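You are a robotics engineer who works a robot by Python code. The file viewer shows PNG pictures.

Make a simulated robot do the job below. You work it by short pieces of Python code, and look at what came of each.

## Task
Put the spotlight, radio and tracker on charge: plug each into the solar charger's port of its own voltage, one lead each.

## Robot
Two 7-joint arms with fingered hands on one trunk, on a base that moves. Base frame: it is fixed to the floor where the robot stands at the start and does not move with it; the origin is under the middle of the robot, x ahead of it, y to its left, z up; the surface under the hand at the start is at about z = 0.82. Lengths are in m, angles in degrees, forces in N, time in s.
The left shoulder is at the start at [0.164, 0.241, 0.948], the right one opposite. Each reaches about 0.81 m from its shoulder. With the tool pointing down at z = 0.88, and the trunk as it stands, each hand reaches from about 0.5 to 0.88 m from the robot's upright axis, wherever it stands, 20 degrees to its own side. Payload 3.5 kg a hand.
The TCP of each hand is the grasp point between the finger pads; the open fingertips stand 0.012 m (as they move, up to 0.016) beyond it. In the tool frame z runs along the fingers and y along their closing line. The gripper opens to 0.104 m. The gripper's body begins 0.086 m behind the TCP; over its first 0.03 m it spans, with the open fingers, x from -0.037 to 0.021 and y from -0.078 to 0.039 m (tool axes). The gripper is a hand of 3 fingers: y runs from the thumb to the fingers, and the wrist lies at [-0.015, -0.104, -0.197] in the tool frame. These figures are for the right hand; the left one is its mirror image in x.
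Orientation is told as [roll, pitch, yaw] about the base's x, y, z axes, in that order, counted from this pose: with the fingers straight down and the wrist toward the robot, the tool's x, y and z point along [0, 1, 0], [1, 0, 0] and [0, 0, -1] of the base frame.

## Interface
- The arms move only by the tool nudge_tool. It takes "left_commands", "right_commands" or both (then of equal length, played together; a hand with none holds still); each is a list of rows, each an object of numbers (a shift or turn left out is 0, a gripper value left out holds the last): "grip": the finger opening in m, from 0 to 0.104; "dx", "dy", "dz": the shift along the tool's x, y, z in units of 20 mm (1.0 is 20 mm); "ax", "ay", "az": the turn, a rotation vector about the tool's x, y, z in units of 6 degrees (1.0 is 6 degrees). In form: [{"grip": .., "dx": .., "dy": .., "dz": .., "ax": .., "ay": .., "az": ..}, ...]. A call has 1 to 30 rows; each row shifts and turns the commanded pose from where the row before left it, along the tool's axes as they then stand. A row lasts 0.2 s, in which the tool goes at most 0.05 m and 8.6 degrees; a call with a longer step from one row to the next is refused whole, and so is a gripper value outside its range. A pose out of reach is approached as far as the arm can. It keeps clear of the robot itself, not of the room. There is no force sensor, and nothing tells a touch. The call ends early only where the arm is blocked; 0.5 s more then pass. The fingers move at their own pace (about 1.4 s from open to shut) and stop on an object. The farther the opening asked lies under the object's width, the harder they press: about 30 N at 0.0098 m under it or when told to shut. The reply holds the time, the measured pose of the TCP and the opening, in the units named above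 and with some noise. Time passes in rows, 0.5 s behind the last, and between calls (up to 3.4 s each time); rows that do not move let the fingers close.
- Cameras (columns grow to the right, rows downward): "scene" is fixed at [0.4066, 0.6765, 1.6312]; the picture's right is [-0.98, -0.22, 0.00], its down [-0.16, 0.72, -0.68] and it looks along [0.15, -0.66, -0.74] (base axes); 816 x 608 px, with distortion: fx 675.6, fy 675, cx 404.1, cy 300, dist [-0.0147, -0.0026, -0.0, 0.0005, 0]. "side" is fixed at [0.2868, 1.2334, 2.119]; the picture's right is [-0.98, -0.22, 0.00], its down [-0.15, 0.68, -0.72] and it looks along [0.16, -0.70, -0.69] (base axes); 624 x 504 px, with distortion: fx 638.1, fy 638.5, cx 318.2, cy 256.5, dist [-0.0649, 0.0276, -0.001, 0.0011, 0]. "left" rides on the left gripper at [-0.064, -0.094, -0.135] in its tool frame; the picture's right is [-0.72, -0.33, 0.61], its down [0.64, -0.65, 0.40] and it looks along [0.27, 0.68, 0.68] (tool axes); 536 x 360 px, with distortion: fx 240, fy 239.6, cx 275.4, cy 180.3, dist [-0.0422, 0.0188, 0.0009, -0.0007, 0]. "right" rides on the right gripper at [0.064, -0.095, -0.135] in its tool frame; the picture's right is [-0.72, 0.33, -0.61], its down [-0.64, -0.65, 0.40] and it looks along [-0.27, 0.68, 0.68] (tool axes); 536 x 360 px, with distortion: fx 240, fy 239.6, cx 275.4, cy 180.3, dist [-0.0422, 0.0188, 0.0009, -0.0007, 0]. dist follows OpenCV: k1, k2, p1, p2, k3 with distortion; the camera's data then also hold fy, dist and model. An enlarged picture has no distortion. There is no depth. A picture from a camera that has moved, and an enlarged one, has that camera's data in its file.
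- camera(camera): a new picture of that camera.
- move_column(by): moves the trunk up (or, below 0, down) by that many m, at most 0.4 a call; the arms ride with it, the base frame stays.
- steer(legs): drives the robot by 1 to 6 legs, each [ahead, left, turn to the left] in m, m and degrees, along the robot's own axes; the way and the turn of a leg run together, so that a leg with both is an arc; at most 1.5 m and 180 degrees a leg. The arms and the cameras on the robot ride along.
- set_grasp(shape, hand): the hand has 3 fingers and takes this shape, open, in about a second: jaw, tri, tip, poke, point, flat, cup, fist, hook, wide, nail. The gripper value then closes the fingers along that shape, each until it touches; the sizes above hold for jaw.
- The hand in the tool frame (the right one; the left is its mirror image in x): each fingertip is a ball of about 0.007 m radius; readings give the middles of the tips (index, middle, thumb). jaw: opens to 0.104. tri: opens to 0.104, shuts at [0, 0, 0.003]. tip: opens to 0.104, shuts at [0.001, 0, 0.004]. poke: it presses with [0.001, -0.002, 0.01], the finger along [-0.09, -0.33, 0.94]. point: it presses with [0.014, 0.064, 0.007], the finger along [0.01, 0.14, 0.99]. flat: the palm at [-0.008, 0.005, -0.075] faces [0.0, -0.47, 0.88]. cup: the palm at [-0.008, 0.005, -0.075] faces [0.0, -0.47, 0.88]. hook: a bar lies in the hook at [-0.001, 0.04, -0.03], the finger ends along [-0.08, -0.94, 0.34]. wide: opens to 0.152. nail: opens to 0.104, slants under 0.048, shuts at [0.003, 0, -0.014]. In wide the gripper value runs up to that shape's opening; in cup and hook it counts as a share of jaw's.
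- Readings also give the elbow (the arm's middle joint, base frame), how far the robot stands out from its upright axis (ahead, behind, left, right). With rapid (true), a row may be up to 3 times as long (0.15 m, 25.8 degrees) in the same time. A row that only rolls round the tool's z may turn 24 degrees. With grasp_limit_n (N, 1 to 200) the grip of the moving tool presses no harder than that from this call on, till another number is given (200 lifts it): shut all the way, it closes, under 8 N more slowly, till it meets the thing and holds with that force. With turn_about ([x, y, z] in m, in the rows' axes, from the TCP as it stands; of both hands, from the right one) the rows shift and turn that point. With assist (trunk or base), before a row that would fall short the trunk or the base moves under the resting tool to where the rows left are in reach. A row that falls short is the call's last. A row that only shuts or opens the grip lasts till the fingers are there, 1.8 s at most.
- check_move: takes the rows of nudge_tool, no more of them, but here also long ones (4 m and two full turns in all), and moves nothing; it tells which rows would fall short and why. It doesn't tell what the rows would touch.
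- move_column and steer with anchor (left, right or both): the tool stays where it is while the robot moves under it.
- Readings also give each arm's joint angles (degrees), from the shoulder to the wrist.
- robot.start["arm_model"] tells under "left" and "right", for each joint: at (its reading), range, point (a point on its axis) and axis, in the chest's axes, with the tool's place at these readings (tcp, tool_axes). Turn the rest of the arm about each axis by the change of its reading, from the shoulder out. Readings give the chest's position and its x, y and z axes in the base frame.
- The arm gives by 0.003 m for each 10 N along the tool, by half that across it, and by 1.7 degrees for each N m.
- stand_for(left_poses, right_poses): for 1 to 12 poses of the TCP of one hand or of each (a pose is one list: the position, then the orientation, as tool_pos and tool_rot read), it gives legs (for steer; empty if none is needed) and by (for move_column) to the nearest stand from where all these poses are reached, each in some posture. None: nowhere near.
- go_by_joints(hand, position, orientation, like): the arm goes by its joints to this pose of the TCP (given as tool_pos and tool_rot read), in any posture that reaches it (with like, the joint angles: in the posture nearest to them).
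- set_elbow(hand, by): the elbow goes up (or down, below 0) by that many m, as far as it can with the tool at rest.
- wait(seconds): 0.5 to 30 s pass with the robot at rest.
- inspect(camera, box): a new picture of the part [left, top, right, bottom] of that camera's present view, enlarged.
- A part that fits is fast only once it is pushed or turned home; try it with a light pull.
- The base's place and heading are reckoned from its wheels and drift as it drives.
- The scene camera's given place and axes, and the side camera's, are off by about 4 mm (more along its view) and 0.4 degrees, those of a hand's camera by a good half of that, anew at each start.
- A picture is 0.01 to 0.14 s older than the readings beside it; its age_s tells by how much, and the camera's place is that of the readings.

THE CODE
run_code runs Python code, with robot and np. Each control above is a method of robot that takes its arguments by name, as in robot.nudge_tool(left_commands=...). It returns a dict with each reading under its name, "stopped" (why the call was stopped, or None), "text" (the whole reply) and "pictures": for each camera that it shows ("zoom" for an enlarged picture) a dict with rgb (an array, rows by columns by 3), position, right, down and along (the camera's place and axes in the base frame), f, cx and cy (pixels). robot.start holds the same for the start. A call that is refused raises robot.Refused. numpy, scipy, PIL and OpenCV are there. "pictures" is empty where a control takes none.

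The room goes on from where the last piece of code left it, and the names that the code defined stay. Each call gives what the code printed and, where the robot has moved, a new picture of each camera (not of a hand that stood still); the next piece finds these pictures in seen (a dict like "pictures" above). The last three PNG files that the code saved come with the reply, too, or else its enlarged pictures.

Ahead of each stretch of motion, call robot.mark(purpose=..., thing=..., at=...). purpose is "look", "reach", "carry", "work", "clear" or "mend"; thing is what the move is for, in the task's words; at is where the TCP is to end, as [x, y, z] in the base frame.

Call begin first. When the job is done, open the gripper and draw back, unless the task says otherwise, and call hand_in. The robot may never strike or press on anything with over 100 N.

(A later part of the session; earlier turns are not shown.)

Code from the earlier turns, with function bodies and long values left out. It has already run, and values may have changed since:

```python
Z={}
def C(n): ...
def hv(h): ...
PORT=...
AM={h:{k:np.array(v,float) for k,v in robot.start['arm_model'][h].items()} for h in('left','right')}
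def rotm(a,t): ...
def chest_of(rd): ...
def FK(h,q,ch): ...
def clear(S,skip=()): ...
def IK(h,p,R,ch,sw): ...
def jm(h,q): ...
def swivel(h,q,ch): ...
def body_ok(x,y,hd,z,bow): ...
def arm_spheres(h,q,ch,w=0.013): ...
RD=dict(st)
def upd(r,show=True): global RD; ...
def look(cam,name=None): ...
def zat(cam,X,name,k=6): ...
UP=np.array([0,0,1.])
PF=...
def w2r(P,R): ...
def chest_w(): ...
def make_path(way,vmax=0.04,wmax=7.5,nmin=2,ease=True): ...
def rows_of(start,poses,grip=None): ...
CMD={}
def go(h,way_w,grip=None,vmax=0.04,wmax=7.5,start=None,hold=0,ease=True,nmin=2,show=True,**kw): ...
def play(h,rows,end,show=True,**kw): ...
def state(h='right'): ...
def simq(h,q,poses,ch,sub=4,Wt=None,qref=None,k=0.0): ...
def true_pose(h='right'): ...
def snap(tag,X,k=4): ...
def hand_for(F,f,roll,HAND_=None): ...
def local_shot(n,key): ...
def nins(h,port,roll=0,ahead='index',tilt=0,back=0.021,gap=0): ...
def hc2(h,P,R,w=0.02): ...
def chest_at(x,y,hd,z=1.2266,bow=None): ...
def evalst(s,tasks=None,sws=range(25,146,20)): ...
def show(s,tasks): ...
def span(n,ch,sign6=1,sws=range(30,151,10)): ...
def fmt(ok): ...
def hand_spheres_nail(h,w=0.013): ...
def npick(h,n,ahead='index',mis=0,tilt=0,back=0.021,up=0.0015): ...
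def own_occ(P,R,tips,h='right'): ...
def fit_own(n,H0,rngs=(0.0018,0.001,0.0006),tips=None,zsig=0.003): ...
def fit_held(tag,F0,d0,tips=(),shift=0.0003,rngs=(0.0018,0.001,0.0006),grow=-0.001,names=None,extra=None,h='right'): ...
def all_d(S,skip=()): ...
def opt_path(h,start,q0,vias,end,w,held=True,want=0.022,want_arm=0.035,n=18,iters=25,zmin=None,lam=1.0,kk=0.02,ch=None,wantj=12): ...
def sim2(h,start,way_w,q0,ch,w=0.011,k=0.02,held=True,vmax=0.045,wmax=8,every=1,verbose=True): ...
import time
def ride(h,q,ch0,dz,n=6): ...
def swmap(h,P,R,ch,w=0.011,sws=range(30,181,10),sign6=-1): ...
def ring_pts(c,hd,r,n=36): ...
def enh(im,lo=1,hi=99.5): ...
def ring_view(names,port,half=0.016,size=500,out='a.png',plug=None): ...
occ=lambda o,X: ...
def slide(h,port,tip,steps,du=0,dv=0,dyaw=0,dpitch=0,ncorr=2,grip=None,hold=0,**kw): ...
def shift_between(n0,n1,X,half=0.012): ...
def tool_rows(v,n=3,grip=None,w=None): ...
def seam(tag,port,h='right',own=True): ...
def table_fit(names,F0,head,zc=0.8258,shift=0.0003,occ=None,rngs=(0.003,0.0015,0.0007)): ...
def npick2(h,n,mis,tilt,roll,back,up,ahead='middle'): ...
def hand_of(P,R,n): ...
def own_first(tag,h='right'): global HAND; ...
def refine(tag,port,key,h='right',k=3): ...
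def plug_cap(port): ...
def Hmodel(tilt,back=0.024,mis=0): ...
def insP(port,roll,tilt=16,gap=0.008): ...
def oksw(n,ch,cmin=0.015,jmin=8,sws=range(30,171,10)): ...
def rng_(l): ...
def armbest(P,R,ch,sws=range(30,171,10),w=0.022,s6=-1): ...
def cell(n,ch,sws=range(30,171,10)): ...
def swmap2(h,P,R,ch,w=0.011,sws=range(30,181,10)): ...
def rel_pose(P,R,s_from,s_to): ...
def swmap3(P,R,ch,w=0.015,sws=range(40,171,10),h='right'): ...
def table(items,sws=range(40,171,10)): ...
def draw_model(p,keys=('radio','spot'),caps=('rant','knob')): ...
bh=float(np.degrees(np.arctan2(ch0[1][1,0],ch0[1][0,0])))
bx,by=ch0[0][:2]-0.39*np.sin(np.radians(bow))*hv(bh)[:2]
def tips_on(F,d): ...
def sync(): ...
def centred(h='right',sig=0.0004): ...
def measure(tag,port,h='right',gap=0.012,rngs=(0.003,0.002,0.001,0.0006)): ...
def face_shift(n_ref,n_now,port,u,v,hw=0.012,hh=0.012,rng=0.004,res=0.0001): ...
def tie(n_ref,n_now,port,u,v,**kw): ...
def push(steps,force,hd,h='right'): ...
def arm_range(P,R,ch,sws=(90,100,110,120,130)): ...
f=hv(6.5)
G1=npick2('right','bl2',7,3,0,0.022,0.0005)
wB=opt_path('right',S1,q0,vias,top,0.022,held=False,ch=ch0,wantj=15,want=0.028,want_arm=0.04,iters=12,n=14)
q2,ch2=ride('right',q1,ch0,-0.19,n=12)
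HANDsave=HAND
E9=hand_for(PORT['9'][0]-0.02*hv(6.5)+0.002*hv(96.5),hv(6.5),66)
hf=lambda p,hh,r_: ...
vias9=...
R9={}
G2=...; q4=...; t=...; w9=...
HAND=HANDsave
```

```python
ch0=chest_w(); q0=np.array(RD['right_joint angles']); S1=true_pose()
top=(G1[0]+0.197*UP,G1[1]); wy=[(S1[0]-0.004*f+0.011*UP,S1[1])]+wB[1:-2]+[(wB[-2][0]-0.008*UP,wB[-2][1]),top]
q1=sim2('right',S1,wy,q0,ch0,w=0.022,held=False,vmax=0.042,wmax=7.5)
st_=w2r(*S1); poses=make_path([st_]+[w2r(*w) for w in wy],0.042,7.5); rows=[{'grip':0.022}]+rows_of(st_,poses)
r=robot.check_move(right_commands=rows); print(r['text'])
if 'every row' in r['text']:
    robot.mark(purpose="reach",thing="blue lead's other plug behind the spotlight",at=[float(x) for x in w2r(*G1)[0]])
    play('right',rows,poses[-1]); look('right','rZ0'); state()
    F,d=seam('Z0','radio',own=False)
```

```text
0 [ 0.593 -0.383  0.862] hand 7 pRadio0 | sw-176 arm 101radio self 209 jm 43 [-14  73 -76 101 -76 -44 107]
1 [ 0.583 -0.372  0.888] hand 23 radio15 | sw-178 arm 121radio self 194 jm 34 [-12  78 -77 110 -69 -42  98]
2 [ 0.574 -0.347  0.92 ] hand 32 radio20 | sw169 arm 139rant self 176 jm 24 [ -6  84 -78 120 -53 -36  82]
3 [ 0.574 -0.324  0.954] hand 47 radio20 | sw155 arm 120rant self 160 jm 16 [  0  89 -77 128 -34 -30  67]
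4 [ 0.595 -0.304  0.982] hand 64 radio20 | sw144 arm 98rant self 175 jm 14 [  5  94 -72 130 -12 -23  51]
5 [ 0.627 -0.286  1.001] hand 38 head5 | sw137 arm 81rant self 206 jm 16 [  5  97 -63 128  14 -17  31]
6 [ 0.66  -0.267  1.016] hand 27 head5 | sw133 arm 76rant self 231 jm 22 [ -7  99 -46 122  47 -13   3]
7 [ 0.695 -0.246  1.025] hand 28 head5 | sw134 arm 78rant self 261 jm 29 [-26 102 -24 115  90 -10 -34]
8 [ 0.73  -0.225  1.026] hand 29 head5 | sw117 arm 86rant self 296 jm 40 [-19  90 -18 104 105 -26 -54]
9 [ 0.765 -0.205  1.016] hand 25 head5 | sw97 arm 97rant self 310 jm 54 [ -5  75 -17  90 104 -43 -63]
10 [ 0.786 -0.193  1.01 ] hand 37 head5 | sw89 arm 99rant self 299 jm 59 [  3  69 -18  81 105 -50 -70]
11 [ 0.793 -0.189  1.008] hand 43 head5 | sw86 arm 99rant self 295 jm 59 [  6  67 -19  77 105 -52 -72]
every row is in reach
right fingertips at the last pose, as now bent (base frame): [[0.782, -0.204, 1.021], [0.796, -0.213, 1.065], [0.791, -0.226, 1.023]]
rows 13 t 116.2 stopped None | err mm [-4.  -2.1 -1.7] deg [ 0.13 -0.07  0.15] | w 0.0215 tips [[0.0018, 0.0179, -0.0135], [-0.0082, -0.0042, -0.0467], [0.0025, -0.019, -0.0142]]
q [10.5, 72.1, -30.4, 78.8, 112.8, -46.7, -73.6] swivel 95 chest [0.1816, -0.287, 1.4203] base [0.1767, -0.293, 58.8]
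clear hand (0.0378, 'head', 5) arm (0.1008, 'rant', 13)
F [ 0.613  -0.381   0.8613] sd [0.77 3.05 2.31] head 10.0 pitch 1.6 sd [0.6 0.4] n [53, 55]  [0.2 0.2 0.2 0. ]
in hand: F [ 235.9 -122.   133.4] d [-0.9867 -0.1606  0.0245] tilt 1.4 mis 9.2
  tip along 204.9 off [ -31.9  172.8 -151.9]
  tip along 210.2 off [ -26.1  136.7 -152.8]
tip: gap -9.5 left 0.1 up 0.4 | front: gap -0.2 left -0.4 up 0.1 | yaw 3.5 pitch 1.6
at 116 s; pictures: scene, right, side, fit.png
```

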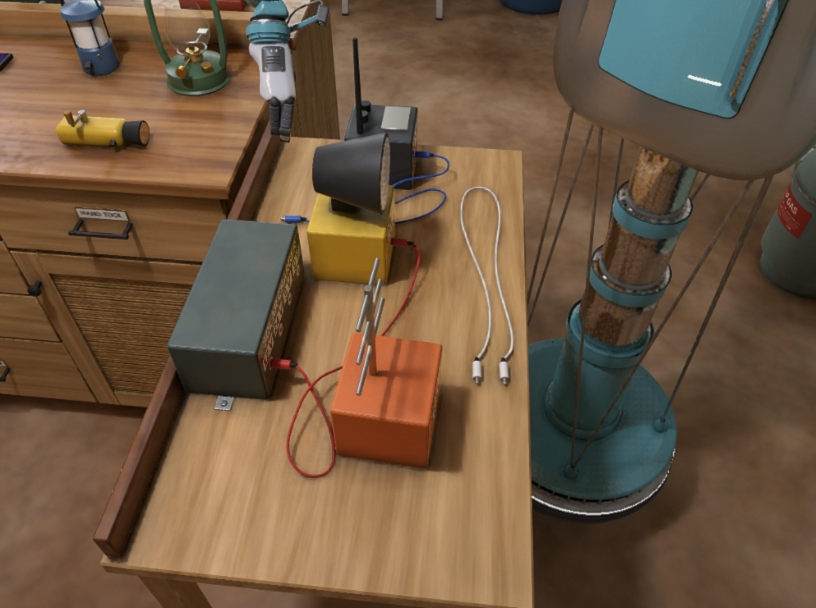

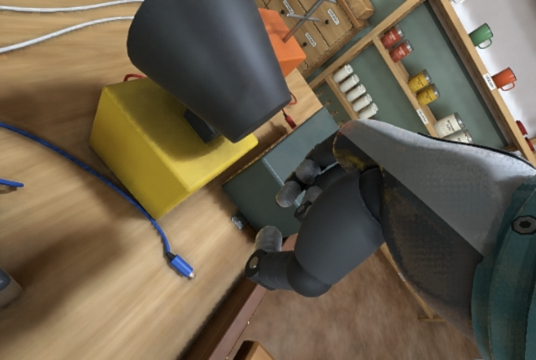

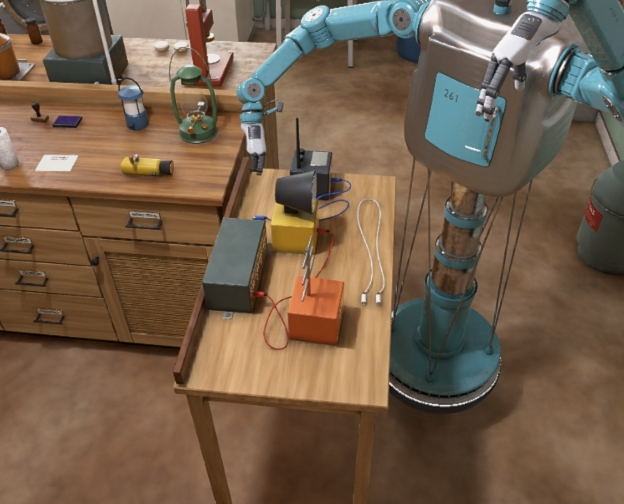

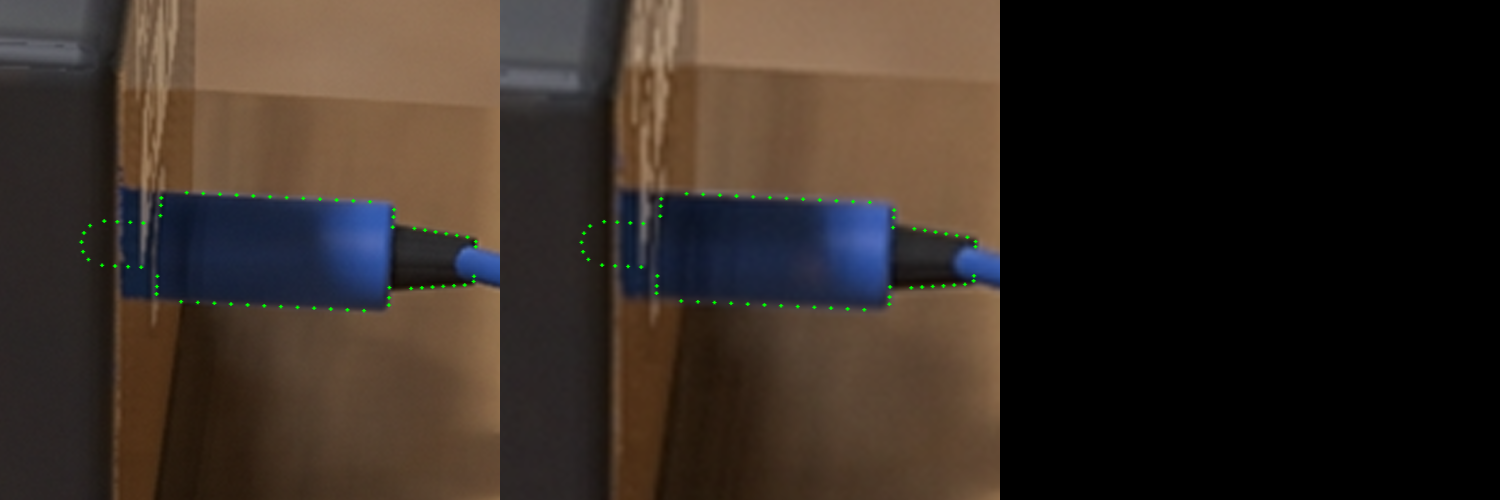

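```python
ch0=chest_w(); q0=np.array(RD['right_joint angles']); ok=True
for dz in(-0.04,-0.08,-0.12,-0.15,-0.172):
    q_,c_=ride('right',q0,ch0,dz,n=8); H,A=arm_spheres('right',q_,c_,0.022); print(dz,np.round(q_),clear(H,('table',)),clear(A),'%.0f'%(body_ok(bx,by,bh,ch0[0][2]+dz,0)*1000)); ok&=clear(H,('table',))[0]>0.015 and clear(A)[0]>0.02
if ok:
    upd(robot.move_column(by=-0.172),False); CMD.pop('right',None); print(RD['time_s'],RD['stopped'],RD['right_tool_pos'],RD['right_joint angles'],RD['chest position'],'sw',swivel('right',RD['right_joint angles'],chest_of(RD)))
    Fr,hr=PF['bl2']; snap('Z1',Fr-0.014*hv(hr),3); state()
    F,d,H2=fit_held('Z1',Fr,hv(hr),shift=0.001,rngs=(0.003,0.002,0.0012,0.0006),extra=lambda F,d:np.r_[(F[2]-0.8257)/0.0003,d[2]/0.01]); tips_on(F,d)
```

```text
-0.04 [ 12.  70. -31.  77. 111. -48. -73.] (0.024, 'rant', 41) (0.0697, 'rant', 13) 30
-0.08 [ 12.  70. -31.  77. 111. -48. -73.] (0.0239, 'rant', 41) (0.0444, 'rant', 14) 30
-0.12 [ 10.  73. -30.  80. 113. -46. -74.] (0.0239, 'rant', 41) (0.0325, 'rant', 14) 30
-0.15 [  7.  75. -28.  82. 116. -44. -75.] (0.0238, 'spot', 9) (0.0332, 'rant', 14) 30
-0.172 [  5.  77. -27.  84. 118. -42. -76.] (0.0233, 'spot', 9) (0.0342, 'rant', 15) 30
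118.9 None [0.7892, -0.2135, 0.8375] [-4.8, 63.2, -0.2, 84.1, 98.2, -56.3, -69.5] [0.1961, -0.2645, 1.2509] sw 80.4459734162036
clear hand (0.0254, 'spot', 9) arm (0.0259, 'rant', 14)
F [ 0.8113 -0.1866  0.8258] sd [0.61 0.74 0.29] head 12.3 pitch 0.1 sd [0.2 0.1] n [28, 44, 45]  [-0.2  0.1 -0.1  0.3  0.1  0.2]
in hand: F [-20.6  -4.3  11.7] d [-0.9912 -0.1212  0.0526] tilt 3.0 mis 7.0
  tip along -26.3 off [ -3.6  19.  -23.9]
  tip along -22.5 off [  0.8 -17.4 -24.7]
  along -26.3 left 19.2 up 23.9
  along -22.5 left -17.5 up 24.7
at 119 s; pictures: scene, right, left, side, fit.png
```

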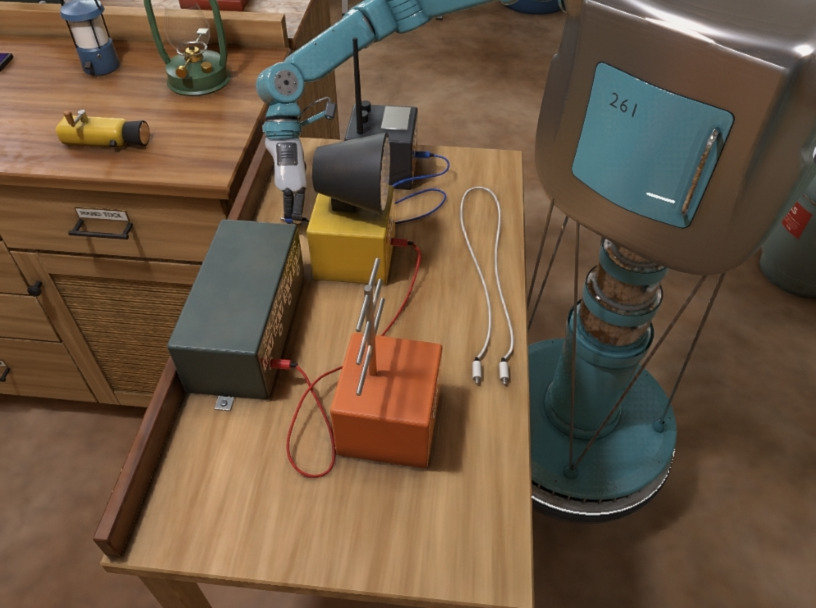

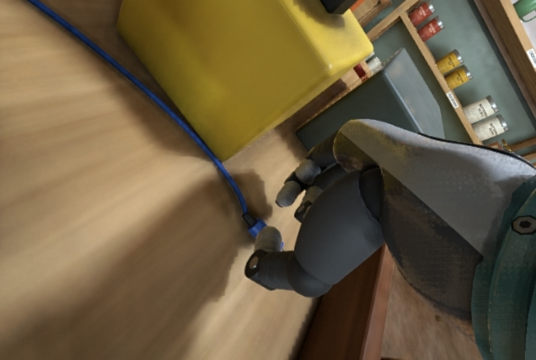

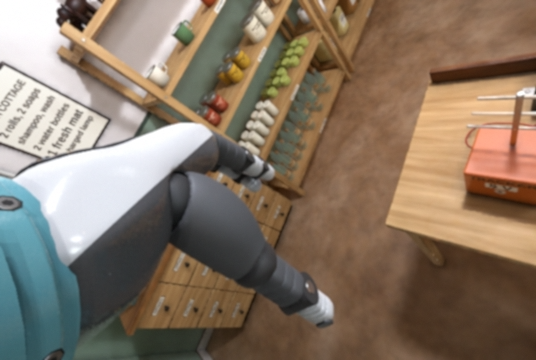

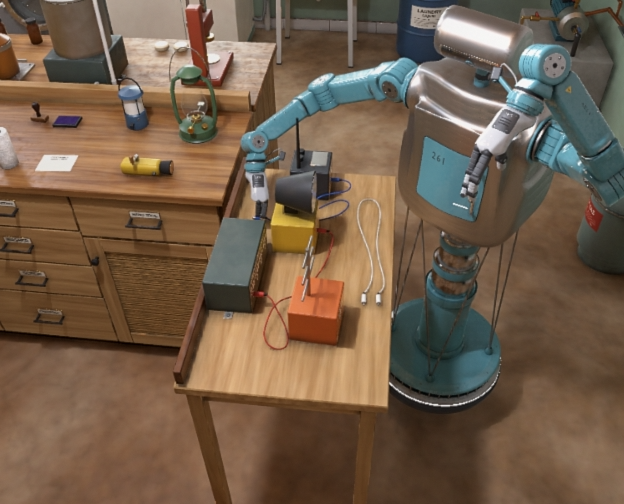

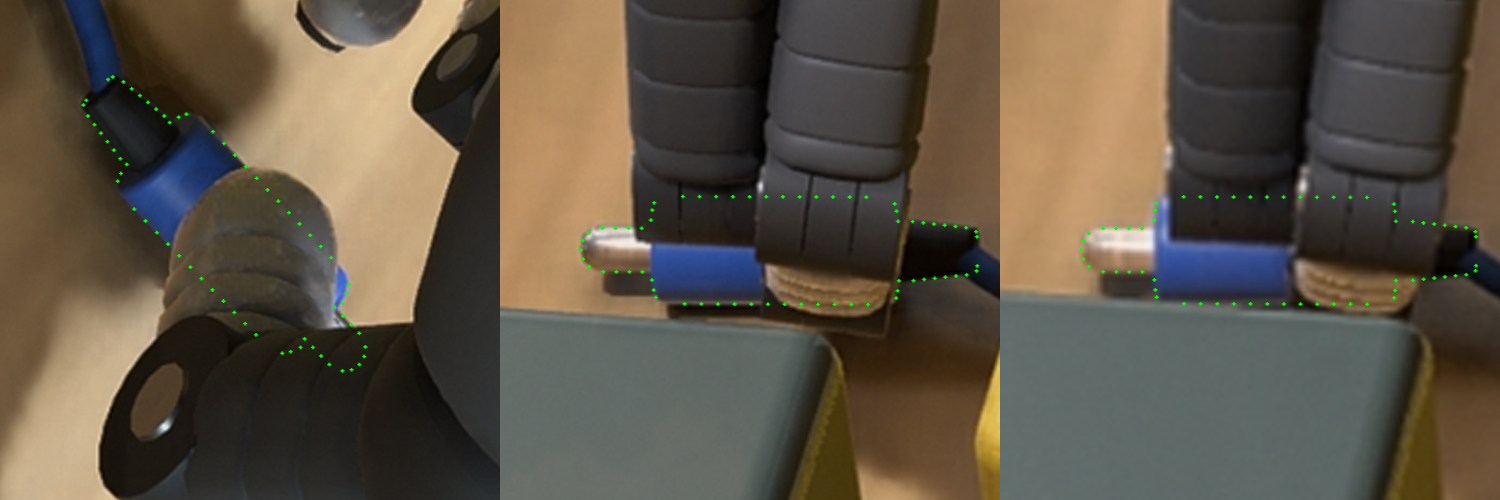

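```python
PF['bl2']=(np.array([0.8114,-0.1868,0.8257]),12.2)
ch0=chest_w(); q0=np.array(RD['right_joint angles']); S1=true_pose()
G1=npick2('right','bl2',5,3,0,0.022,0.0005)
PF['tmp']=(np.array([0.846,-0.186,0.8257]),24); G1b=npick2('right','tmp',4,3,0,0.022,0.0005); G2=npick2('right','tmp',0,22,0,0.0238,0.0005)
for sw in(105,112,118,124):
    q1=[q for q in IK('right',*S1,ch0,sw) if q[5]<0 and q[1]<90][0]; dzz=FK('right',q1,ch0)[2][3][2]-FK('right',q0,ch0)[2][3][2]
    Q=simq('right',q1,make_path([S1,G1],0.01)+make_path([G1,G1b],0.012)+make_path([G1b,G2],0.012,6),ch0,qref=AM['right']['at'],k=0.02)
    print(sw,'dz %.3f'%dzz,np.round(q1),'->',np.round(Q[-1]),'sw %.0f'%swivel('right',Q[-1],ch0),'min jm %.0f'%min(jm('right',x) for x in Q))
print(hc2('right',*G1,0.022),hc2('right',*G1b,0.011),hc2('right',*G2,0.022), clear(np.array([[*(PF['tmp'][0]+0.0093*hv(24)),0.003]]),('table',)))
```

```text
105 dz 0.065 [  9.  78. -33.  84. 121. -40. -77.] -> [   3.   77.  -32.   82.  131.  -25. -104.] sw 110 min jm 33
112 dz 0.083 [ 28.  82. -56.  84. 130. -36. -82.] -> [  21.   81.  -56.   82.  146.  -21. -114.] sw 118 min jm 18
118 dz 0.097 [ 55.  83. -88.  84. 138. -33. -87.] -> [  41.   82.  -80.   82.  158.  -19. -123.] sw 123 min jm 6
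124 dz 0.111 [  84.   82. -121.   84.  148.  -31.  -93.] -> [  51.   82.  -91.   82.  163.  -19. -127.] sw 125 min jm 0
17radio41 28rail24 17radio41 (0.0196, 'rail', 0)
at 119 s; pictures: none, as the robot has not moved
```

```python
upd(robot.set_elbow(hand='right',by=0.098),False); print(RD['time_s'],RD['stopped'],RD['right_tool_pos'],RD['right_joint angles'],'sw',swivel('right',RD['right_joint angles'],chest_of(RD)))
look('right','rightZ2'); S1=true_pose(); print(S1[0])
go('right',[(G1[0]-0.0003*UP,G1[1])],start=w2r(*S1),vmax=0.011,hold=0)
Fr,hr=PF['bl2']; snap('Z3',Fr-0.014*hv(hr),4); state()
F,d,H2=fit_held('Z3',Fr,hv(hr),shift=0.001,rngs=(0.003,0.002,0.0012,0.0006),extra=lambda F,d:np.r_[(F[2]-0.8257)/0.0003,d[2]/0.01]); tips_on(F,d)
```

```text
120.9 None [0.789, -0.2131, 0.8358] [38.9, 82.6, -69.4, 84.1, 133.6, -34.7, -84.0] sw 114.8825000761054
[ 0.7897 -0.1895  0.8359]
rows 5 t 122.3 stopped None | err mm [0.1 0.8 2. ] deg [0.04 0.22 0.06] | w 0.0221 tips [[0.0024, 0.0184, -0.0141], [-0.0082, -0.0042, -0.0467], [0.0014, -0.0189, -0.0151]]
q [36.7, 79.4, -68.9, 79.7, 136.0, -33.7, -86.4] swivel 115 chest [0.196, -0.2644, 1.2512] base [0.1767, -0.293, 58.8]
clear hand (0.0197, 'radio', 41) arm (0.0351, 'rant', 15)
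F [ 0.8114 -0.1865  0.8257] sd [0.67 0.69 0.29] head 12.0 pitch 0.1 sd [0.1 0.1] n [41, 21, 20]  [ 0.6 -0.7 -0.3  0.6 -0.   0.3]
in hand: F [-18.3  -3.2 -13.3] d [-0.9948 -0.0915  0.0436] tilt 2.5 mis 5.3
  tip along -22.6 off [-1.8 19.5  0.2]
  tip along -18.2 off [  1.6 -17.4  -1. ]
  along -22.6 left 19.6 up -0.1
  along -18.2 left -17.4 up 0.9
at 122 s; pictures: scene, right, side, fit.png
```

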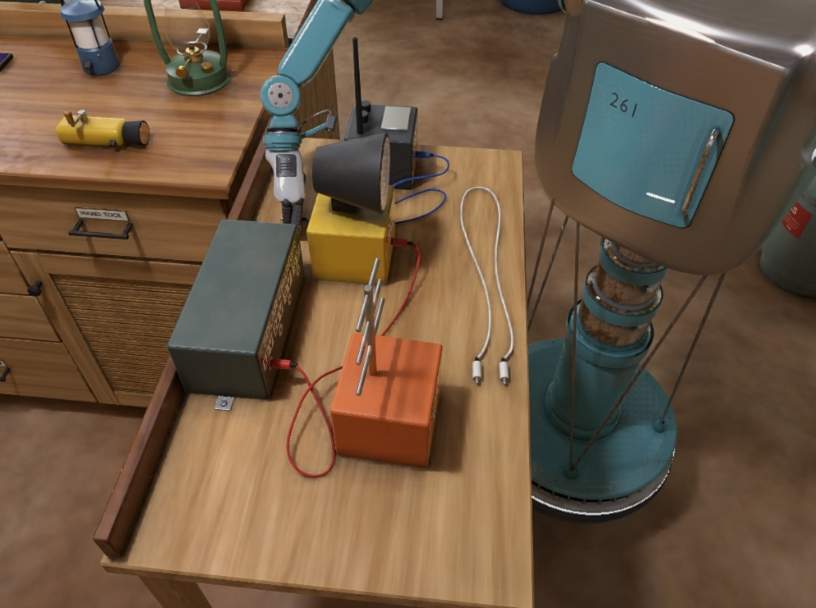

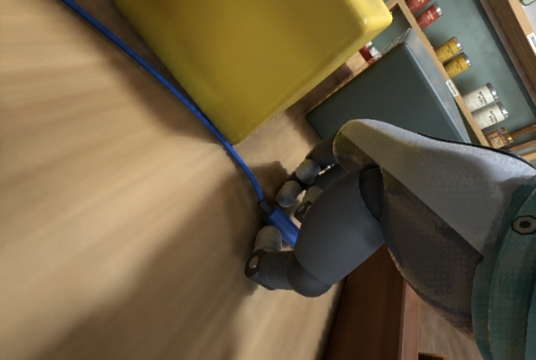

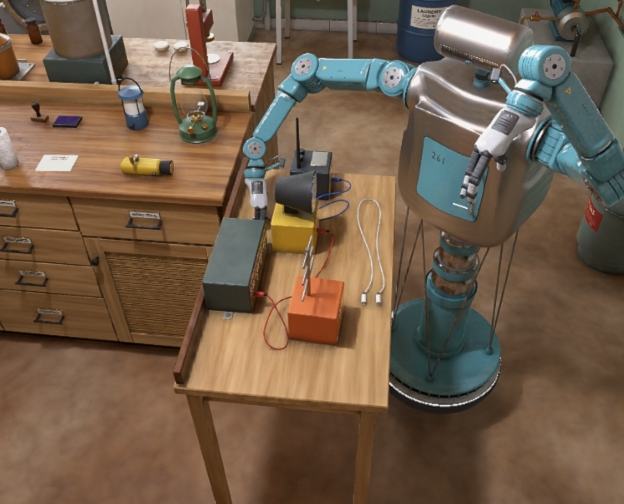

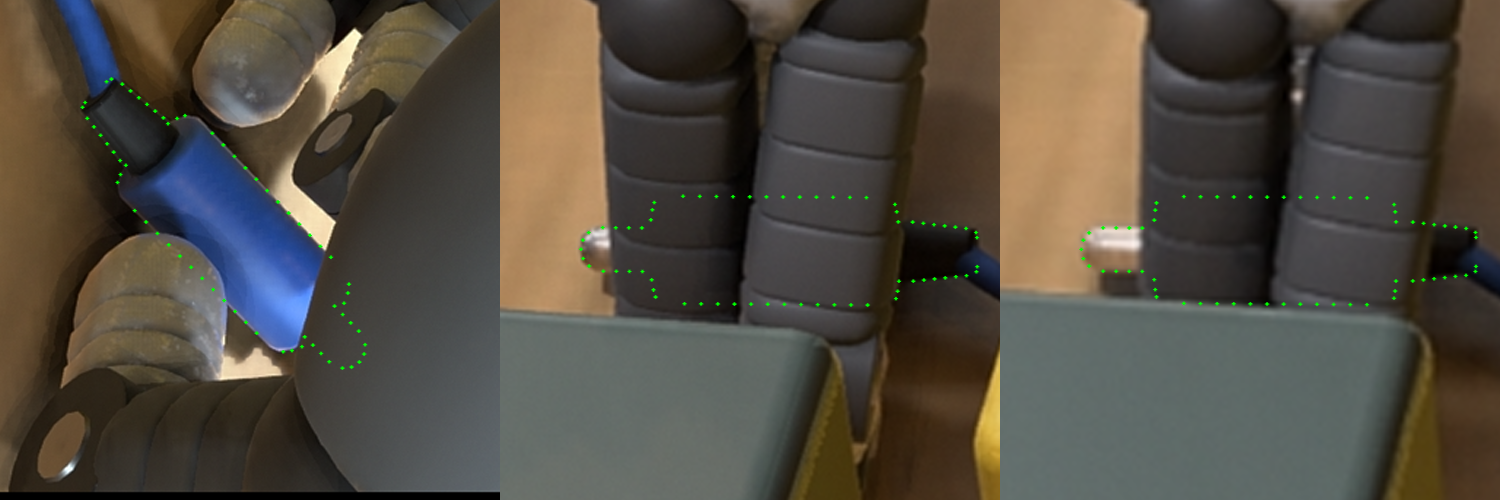

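```python
S1=true_pose(); Fp=np.array([0.8114,-0.1865,0.8257]); Fn=PF['tmp'][0]; Q=rotm(UP,np.radians(11.5))
Pb,Rb=Fn+Q@(S1[0]-Fp),Q@S1[1]
Qh=rotm(UP,np.radians(5.5)); mid=((S1[0]+Pb)/2+0.005*UP,Qh@S1[1])
st_=w2r(*S1); pA=make_path([st_,w2r(*mid),w2r(Pb+0.001*UP,Rb)],0.013,6,nmin=4)
G2=npick2('right','tmp',0,22,0,0.0238,0.0015); pB=make_path([pA[-1],w2r(G2[0]+0.002*UP,G2[1])],0.012,7,nmin=3,ease=False)+[w2r(*G2)]
robot.mark(purpose="carry",thing="blue lead's other plug, 3 cm clear of the radio for a tilted grip",at=[float(x) for x in pA[-1][0]])
play('right',[{'grip':0.0},{'dx':0.0}]+rows_of(st_,pA),pA[-1],grasp_limit_n=5)
robot.mark(purpose="reach",thing="blue lead's other plug, gripped tilted",at=[float(x) for x in pB[-1][0]])
play('right',[{'grip':0.022}]+rows_of(pA[-1],pB),pB[-1])
Fr,hr=PF['tmp']; snap('Z4',Fr-0.014*hv(hr),4); state()
F,d,H2=fit_held('Z4',Fr,hv(hr),shift=0.001,rngs=(0.004,0.0025,0.0012,0.0006),extra=lambda F,d:np.r_[(F[2]-0.8257)/0.0003,d[2]/0.01]); tips_on(F,d)
```

```text
rows 8 t 124.7 stopped None | err mm [-1.  -2.3  0.4] deg [-0.2  -0.12 -0.25] | w 0.0084 tips [[0.0028, 0.0109, -0.0147], [-0.0079, -0.0022, -0.0579], [0.0022, -0.0132, -0.0149]]
q [40.8, 71.8, -65.4, 61.3, 134.7, -52.7, -99.8] swivel 108 chest [0.196, -0.2646, 1.2512] base [0.1767, -0.293, 58.8]
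rows 5 t 127.4 stopped None | err mm [ 1.2 -1.3  2.2] deg [-0.02 -0.23 -0.04] | w 0.0219 tips [[0.0015, 0.0171, -0.0135], [-0.0083, -0.0042, -0.0471], [0.002, -0.0185, -0.0146]]
q [23.9, 82.0, -59.8, 83.2, 149.0, -20.0, -116.5] swivel 119 chest [0.1958, -0.2645, 1.2512] base [0.1767, -0.293, 58.8]
clear hand (0.0149, 'radio', 41) arm (0.0376, 'rant', 14)
F [ 0.8451 -0.1875  0.8257] sd [0.78 0.76 0.29] head 23.7 pitch -1.1 sd [0.2 0.1] n [47, 27, 35]  [ 0.4  0.5  0.7 -0.8  0.7 -0.9]
in hand: F [-18.6  -0.2  -3.8] d [-0.9175 -0.0019  0.3977] tilt 23.4 mis 0.1
  tip along -22.3 off [-0.4 17.3 -0.8]
  tip along -23.1 off [ -0.6 -18.3  -1.6]
  along -22.3 left 17.3 up 1.3
  along -23.1 left -18.3 up 2.2
at 127 s; pictures: scene, right, side, fit.png
```

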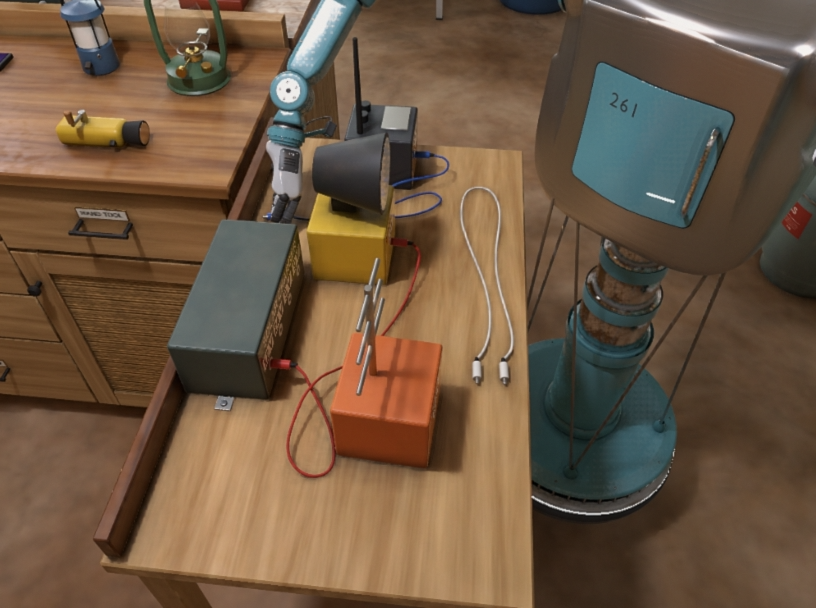

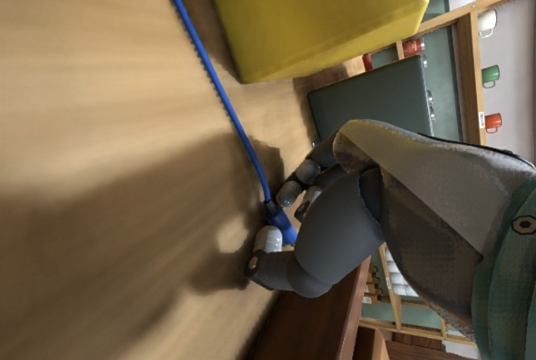

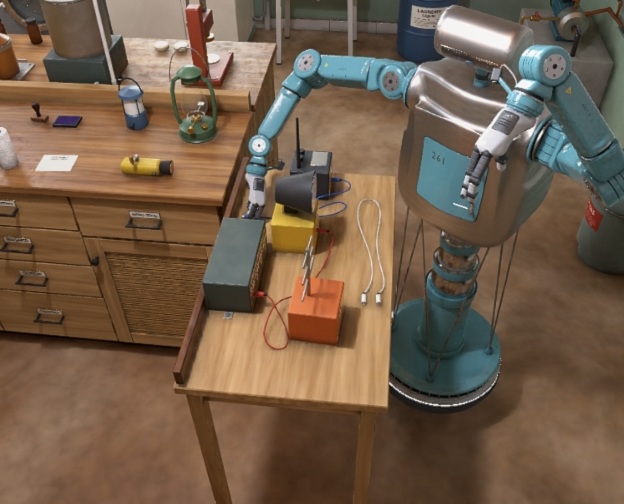

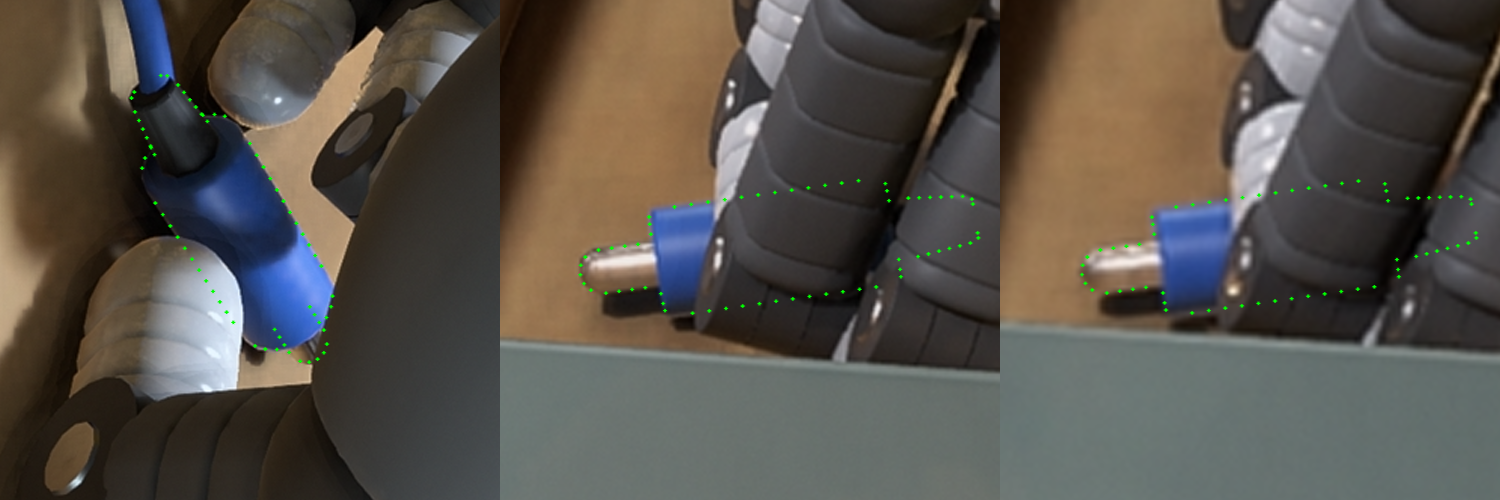

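```python
ch0=chest_w(); q0=np.array(RD['right_joint angles']); S1=true_pose(); HAND=Hmodel(20,0.0235)
E9=hand_for(PORT['9'][0]-0.026*hv(6.5)+0.006*hv(96.5)+0.018*UP,hv(6.5),66)
w9=R9[1.24][:-2]+[E9]
print([np.round(p[0],3) for p in R9[1.24]],E9[0])
for sw in(None,122,125,127):
    q1=q0 if sw is None else min([q for q in IK('right',*S1,ch0,sw) if q[5]<0],key=lambda q:np.abs(q-q0).sum()); dzz=FK('right',q1,ch0)[2][3][2]-FK('right',q0,ch0)[2][3][2]
    for k in(0.0,0.02,0.05):
        Q=simq('right',q1,make_path([S1]+w9,0.045,8),ch0,qref=AM['right']['at'],k=k)
        print(sw,k,'dz %.3f'%dzz,np.round(q1),'->',np.round(Q[-1]),'sw %.0f'%swivel('right',Q[-1],ch0),'min jm %.0f'%min(jm('right',x) for x in Q),'min arm %.0f'%(1000*min(clear(arm_spheres('right',x,ch0)[1])[0] for x in Q)))
```

```text
[array([ 0.833, -0.185,  0.868]), array([ 0.831, -0.171,  0.911]), array([ 0.823, -0.147,  0.951]), array([ 0.809, -0.12 ,  0.973]), array([ 0.79 , -0.094,  0.974]), array([ 0.759, -0.066,  0.972]), array([ 0.729, -0.046,  0.969]), array([ 0.701, -0.038,  0.952]), array([ 0.686, -0.035,  0.914]), array([ 0.697, -0.046,  0.856])] [ 0.6909 -0.0426  0.8738]
None 0.0 dz 0.000 [  24.   82.  -60.   83.  149.  -20. -116.] -> [  66.   24.  -77.   61.   50. -105.  -17.] sw 76 min jm 5 min arm -12
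None 0.02 dz 0.000 [  24.   82.  -60.   83.  149.  -20. -116.] -> [  70.   25.  -85.   61.   57. -102.  -14.] sw 84 min jm 8 min arm 1
None 0.05 dz 0.000 [  24.   82.  -60.   83.  149.  -20. -116.] -> [ 75.  25. -94.  61.  64. -98. -12.] sw 92 min jm 12 min arm 16
122 0.0 dz 0.006 [  35.   83.  -73.   83.  155.  -19. -121.] -> [  71.   25.  -86.   61.   58. -101.  -14.] sw 84 min jm 10 min arm 2
122 0.02 dz 0.006 [  35.   83.  -73.   83.  155.  -19. -121.] -> [ 74.  25. -92.  61.  63. -99. -12.] sw 90 min jm 12 min arm 13
122 0.05 dz 0.006 [  35.   83.  -73.   83.  155.  -19. -121.] -> [ 77.  24. -99.  61.  69. -95. -11.] sw 97 min jm 14 min arm 19
125 0.0 dz 0.012 [  50.   83.  -90.   83.  163.  -18. -127.] -> [  78.   24. -100.   61.   69.  -95.  -11.] sw 97 min jm 8 min arm 19
125 0.02 dz 0.012 [  50.   83.  -90.   83.  163.  -18. -127.] -> [  79.   24. -103.   61.   72.  -94.  -10.] sw 100 min jm 8 min arm 19
125 0.05 dz 0.012 [  50.   83.  -90.   83.  163.  -18. -127.] -> [  81.   24. -107.   61.   75.  -92.  -10.] sw 104 min jm 8 min arm 20
127 0.0 dz 0.016 [  61.   83. -102.   83.  169.  -18. -132.] -> [  83.   23. -112.   61.   78.  -90.   -9.] sw 108 min jm 3 min arm 20
127 0.02 dz 0.016 [  61.   83. -102.   83.  169.  -18. -132.] -> [  83.   23. -112.   61.   79.  -89.   -9.] sw 108 min jm 3 min arm 20
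127 0.05 dz 0.016 [  61.   83. -102.   83.  169.  -18. -132.] -> [  84.   23. -112.   61.   79.  -89.   -9.] sw 109 min jm 4 min arm 20
at 127 s; pictures: none, as the robot has not moved
```

```python
upd(robot.set_elbow(hand='right',by=0.015),False); print(RD['time_s'],RD['stopped'],RD['right_tool_pos'],RD['right_joint angles'],'sw',swivel('right',RD['right_joint angles'],chest_of(RD))); CMD.pop('right',None)
snap('Z5',Fr-0.014*hv(hr),4)
F,d,H2=fit_held('Z5',Fr,hv(hr),shift=0.001,rngs=(0.003,0.002,0.0012,0.0006),extra=lambda F,d:np.r_[(F[2]-0.8257)/0.0003,d[2]/0.01]); tips_on(F,d)
ch0=chest_w(); q0=np.array(RD['right_joint angles']); S1=true_pose()
E9=hand_for(PORT['9'][0]-0.023*hv(6.5)+0.006*hv(96.5)+0.018*UP,hv(6.5),66); w9=R9[1.24][:-2]+[(R9[1.24][-2][0]+[0.004,0,0],R9[1.24][-2][1]),E9]
q5=sim2('right',S1,w9,q0,ch0)
```

```text
128.0 None [0.8317, -0.2157, 0.8173] [29.2, 81.9, -66.2, 82.7, 152.7, -19.4, -119.7] sw 120.38217525761495
F [ 0.8451 -0.1867  0.8257] sd [0.68 0.64 0.28] head 24.2 pitch -1.4 sd [0.2 0.2] n [46, 26, 34]  [ 0.1  0.4  0.4 -0.3  0.4 -0.4]
in hand: F [-17.9  -0.5  -3.5] d [-0.9139  0.0085  0.4058] tilt 23.9 mis -0.5
  tip along -21.7 off [-0.4 17.8 -1.2]
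  tip along -22.9 off [ -1.  -17.8  -1.8]
  along -21.7 left 17.8 up 1.8
  along -22.9 left -17.8 up 2.7
0 [ 0.832 -0.191  0.827] hand 18 radio41 | sw120 arm 38rant self 317 jm 17 [  33   83  -68   84  147  -20 -113]
1 [ 0.833 -0.186  0.86 ] hand 25 rail43 | sw116 arm 38rant self 320 jm 35 [ 41  86 -71  88 129 -25 -94]
2 [ 0.832 -0.175  0.902] hand 46 rant41 | sw107 arm 41rant self 321 jm 51 [ 50  87 -70  93 106 -35 -69]
3 [ 0.826 -0.156  0.94 ] hand 43 head33 | sw98 arm 50rant self 318 jm 46 [ 57  84 -67  98  89 -50 -50]
4 [ 0.817 -0.134  0.965] hand 34 head33 | sw90 arm 53rant self 310 jm 44 [ 64  78 -66 100  78 -65 -38]
5 [ 0.804 -0.112  0.974] hand 32 head33 | sw85 arm 37rant self 297 jm 38 [ 69  70 -68  98  71 -77 -31]
6 [ 0.785 -0.089  0.974] hand 36 ch2 | sw83 arm 22rant self 281 jm 28 [ 73  60 -71  94  67 -87 -25]
7 [ 0.759 -0.066  0.972] hand 28 head23 | sw82 arm 23rant self 262 jm 20 [ 76  50 -75  88  64 -95 -20]
8 [ 0.727 -0.046  0.968] hand 24 head22 | sw81 arm 51rant self 243 jm 13 [  78   40  -78   80   64 -102  -15]
9 [ 0.695 -0.037  0.94 ] hand 18 ch43 | sw82 arm 56head self 226 jm 11 [  76   33  -81   73   65 -104  -12]
10 [ 0.69  -0.036  0.897] hand 16 ch43 | sw84 arm 26head self 211 jm 14 [  73   27  -84   63   63 -101  -14]
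11 [ 0.692 -0.041  0.879] hand 14 spot22 | sw86 arm 12head self 205 jm 15 [  72   25  -88   61   61 -100  -14]
12 [ 0.694 -0.042  0.874] hand 13 spot22 | sw87 arm 9head self 203 jm 16 [ 72  24 -89  60  60 -99 -14]
at 128 s; pictures: scene, side, fit.png
```

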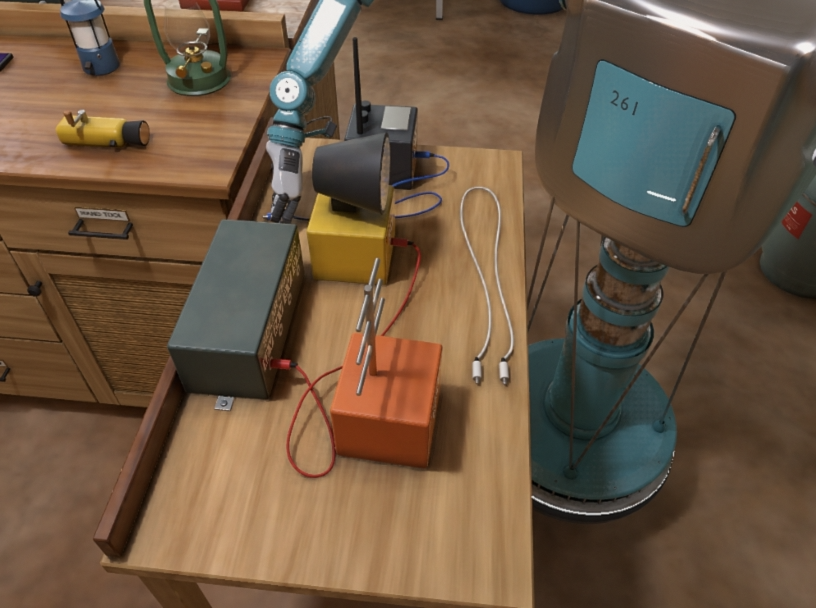

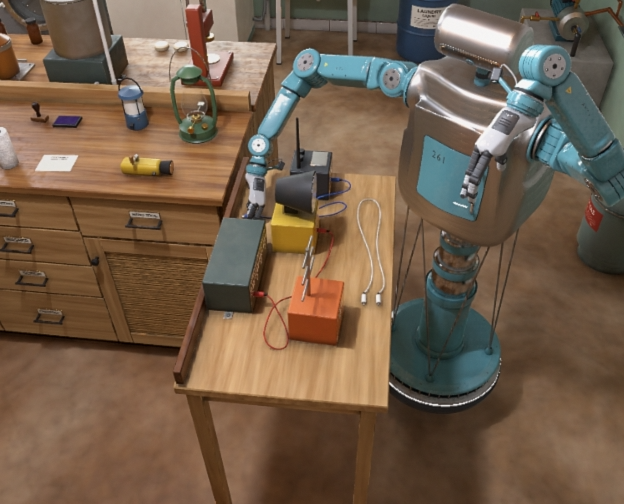

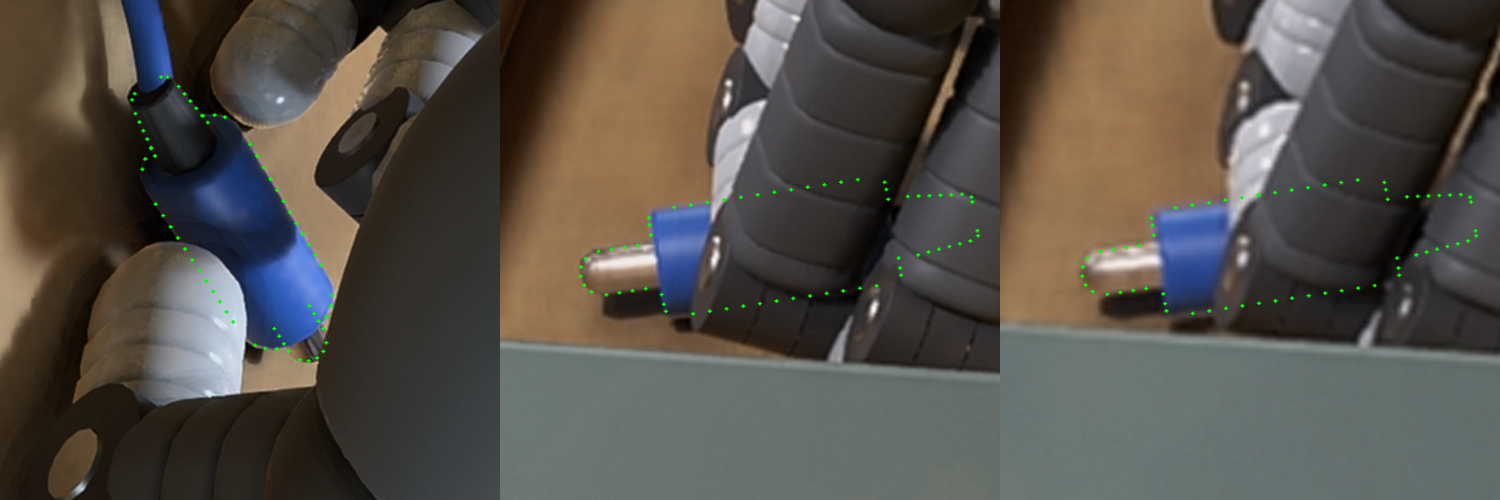

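```python
upd(robot.set_elbow(hand='right',by=0.023),False); print(RD['time_s'],RD['stopped'],RD['right_tool_pos'],RD['right_joint angles'],'sw',swivel('right',RD['right_joint angles'],chest_of(RD)))
snap('Z6',Fr-0.014*hv(hr),4)
F,d,H2=fit_held('Z6',Fr,hv(hr),shift=0.001,rngs=(0.003,0.002,0.0012,0.0006),extra=lambda F,d:np.r_[(F[2]-0.8257)/0.0003,d[2]/0.01]); tips_on(F,d)
ch0=chest_w(); q0=np.array(RD['right_joint angles']); S1=true_pose()
q5=sim2('right',S1,w9,q0,ch0)
```

```text
128.9 None [0.8318, -0.2159, 0.8173] [43.3, 83.0, -82.3, 83.3, 160.2, -18.6, -125.1] sw 123.49475529893193
F [ 0.845  -0.1867  0.8257] sd [0.72 0.63 0.28] head 24.5 pitch -1.6 sd [0.2 0.1] n [53, 26, 35]  [ 0.1  0.6  0.5 -0.3  0.5 -0.4]
in hand: F [-17.8  -0.2  -3.5] d [-0.9127  0.0138  0.4085] tilt 24.1 mis -0.8
  tip along -21.5 off [-0.3 17.6 -1.3]
  tip along -22.9 off [ -1.1 -18.   -1.8]
  along -21.5 left 17.6 up 1.9
  along -22.9 left -18.0 up 2.7
0 [ 0.832 -0.192  0.827] hand 18 radio41 | sw122 arm 39rant self 318 jm 11 [  47   84  -84   85  153  -19 -117]
1 [ 0.833 -0.186  0.86 ] hand 25 rail43 | sw117 arm 38rant self 320 jm 33 [ 56  87 -87  89 131 -24 -95]
2 [ 0.832 -0.175  0.902] hand 46 rant41 | sw108 arm 41rant self 321 jm 50 [ 64  88 -85  94 107 -35 -69]
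3 [ 0.826 -0.156  0.94 ] hand 43 head33 | sw100 arm 52rant self 319 jm 46 [ 71  85 -81  98  90 -49 -50]
4 [ 0.817 -0.134  0.965] hand 34 head33 | sw93 arm 59rant self 312 jm 44 [ 76  79 -80 100  80 -62 -38]
5 [ 0.804 -0.112  0.974] hand 32 head33 | sw90 arm 50rant self 299 jm 42 [ 80  71 -81  98  74 -73 -29]
6 [ 0.785 -0.089  0.974] hand 36 ch2 | sw89 arm 41rant self 284 jm 32 [ 83  62 -83  94  71 -83 -23]
7 [ 0.759 -0.066  0.972] hand 28 head23 | sw89 arm 43rant self 265 jm 24 [ 84  51 -86  88  70 -91 -17]
8 [ 0.727 -0.046  0.968] hand 24 head22 | sw89 arm 67rant self 246 jm 17 [ 85  41 -89  81  71 -98 -13]
9 [ 0.695 -0.037  0.94 ] hand 18 ch43 | sw90 arm 64a1 self 230 jm 16 [ 82  34 -91  74  72 -99 -10]
10 [ 0.69  -0.036  0.897] hand 16 ch43 | sw92 arm 39a1 self 216 jm 18 [ 79  28 -94  64  71 -97 -12]
11 [ 0.692 -0.041  0.879] hand 14 spot22 | sw94 arm 24a2 self 209 jm 19 [ 77  25 -97  62  68 -96 -12]
12 [ 0.694 -0.042  0.874] hand 13 spot22 | sw95 arm 21a2 self 207 jm 19 [ 77  25 -98  61  67 -96 -12]
at 129 s; pictures: scene, side, fit.png
```

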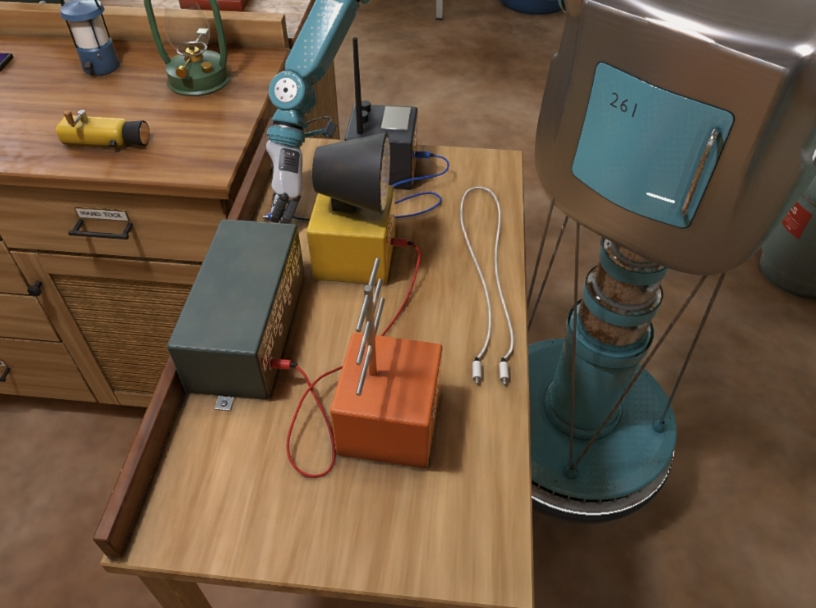

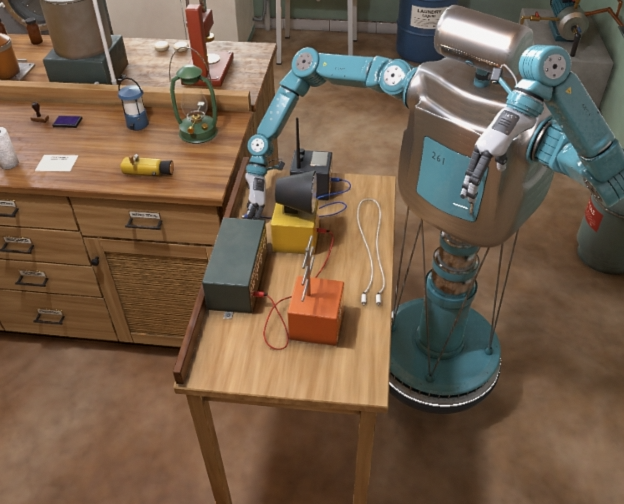

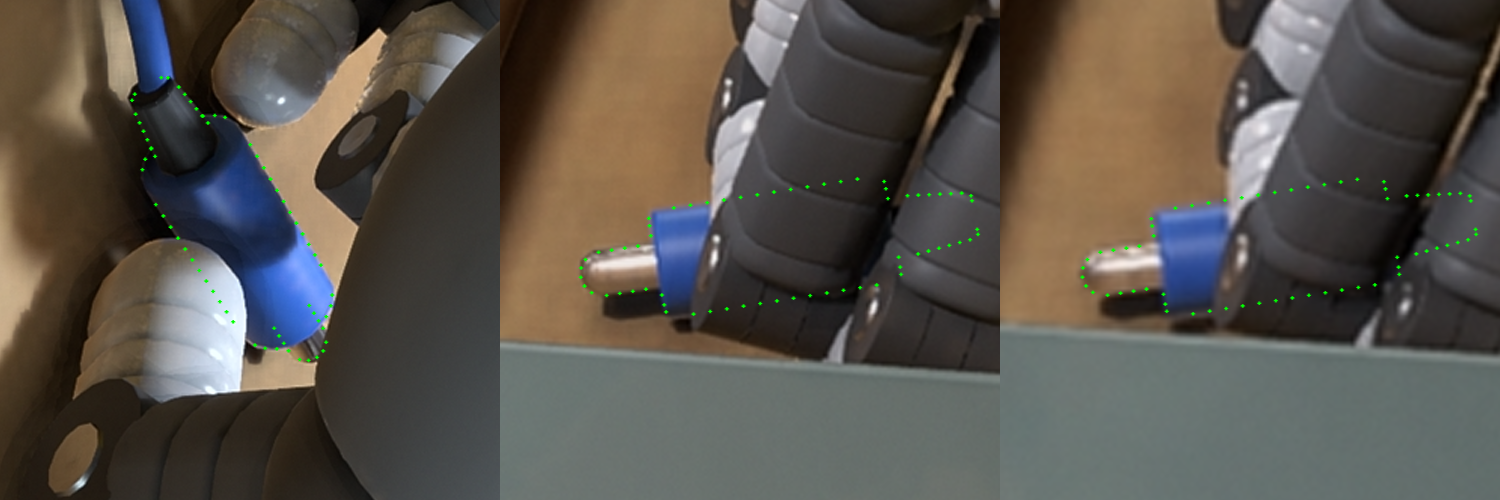

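```python
import inspect as _i
look('right'); P,R=true_pose(); st=w2r(P,R); print(P,S1[0],RD['right_gripper_width'])
way=[st]+[w2r(*w) for w in w9]; poses=make_path(way,0.042,7.5); rows=rows_of(st,poses)
print(len(rows)); print(robot.check_move(right_commands=rows)['text'])
zat('right',np.array([0.825,-0.196,0.826]),'zz',3)
from PIL import Image
Image.fromarray(Z['zz']['rgb']).save('a.png')
```

```text
[ 0.8311 -0.1926  0.8157] [ 0.8311 -0.1926  0.8157] 0.0219
14
every row is in reach
right fingertips at the last pose, as now bent (base frame): [[0.688, -0.044, 0.861], [0.684, -0.022, 0.895], [0.689, -0.058, 0.895]]
at 129 s; pictures: scene, side, a.png
```

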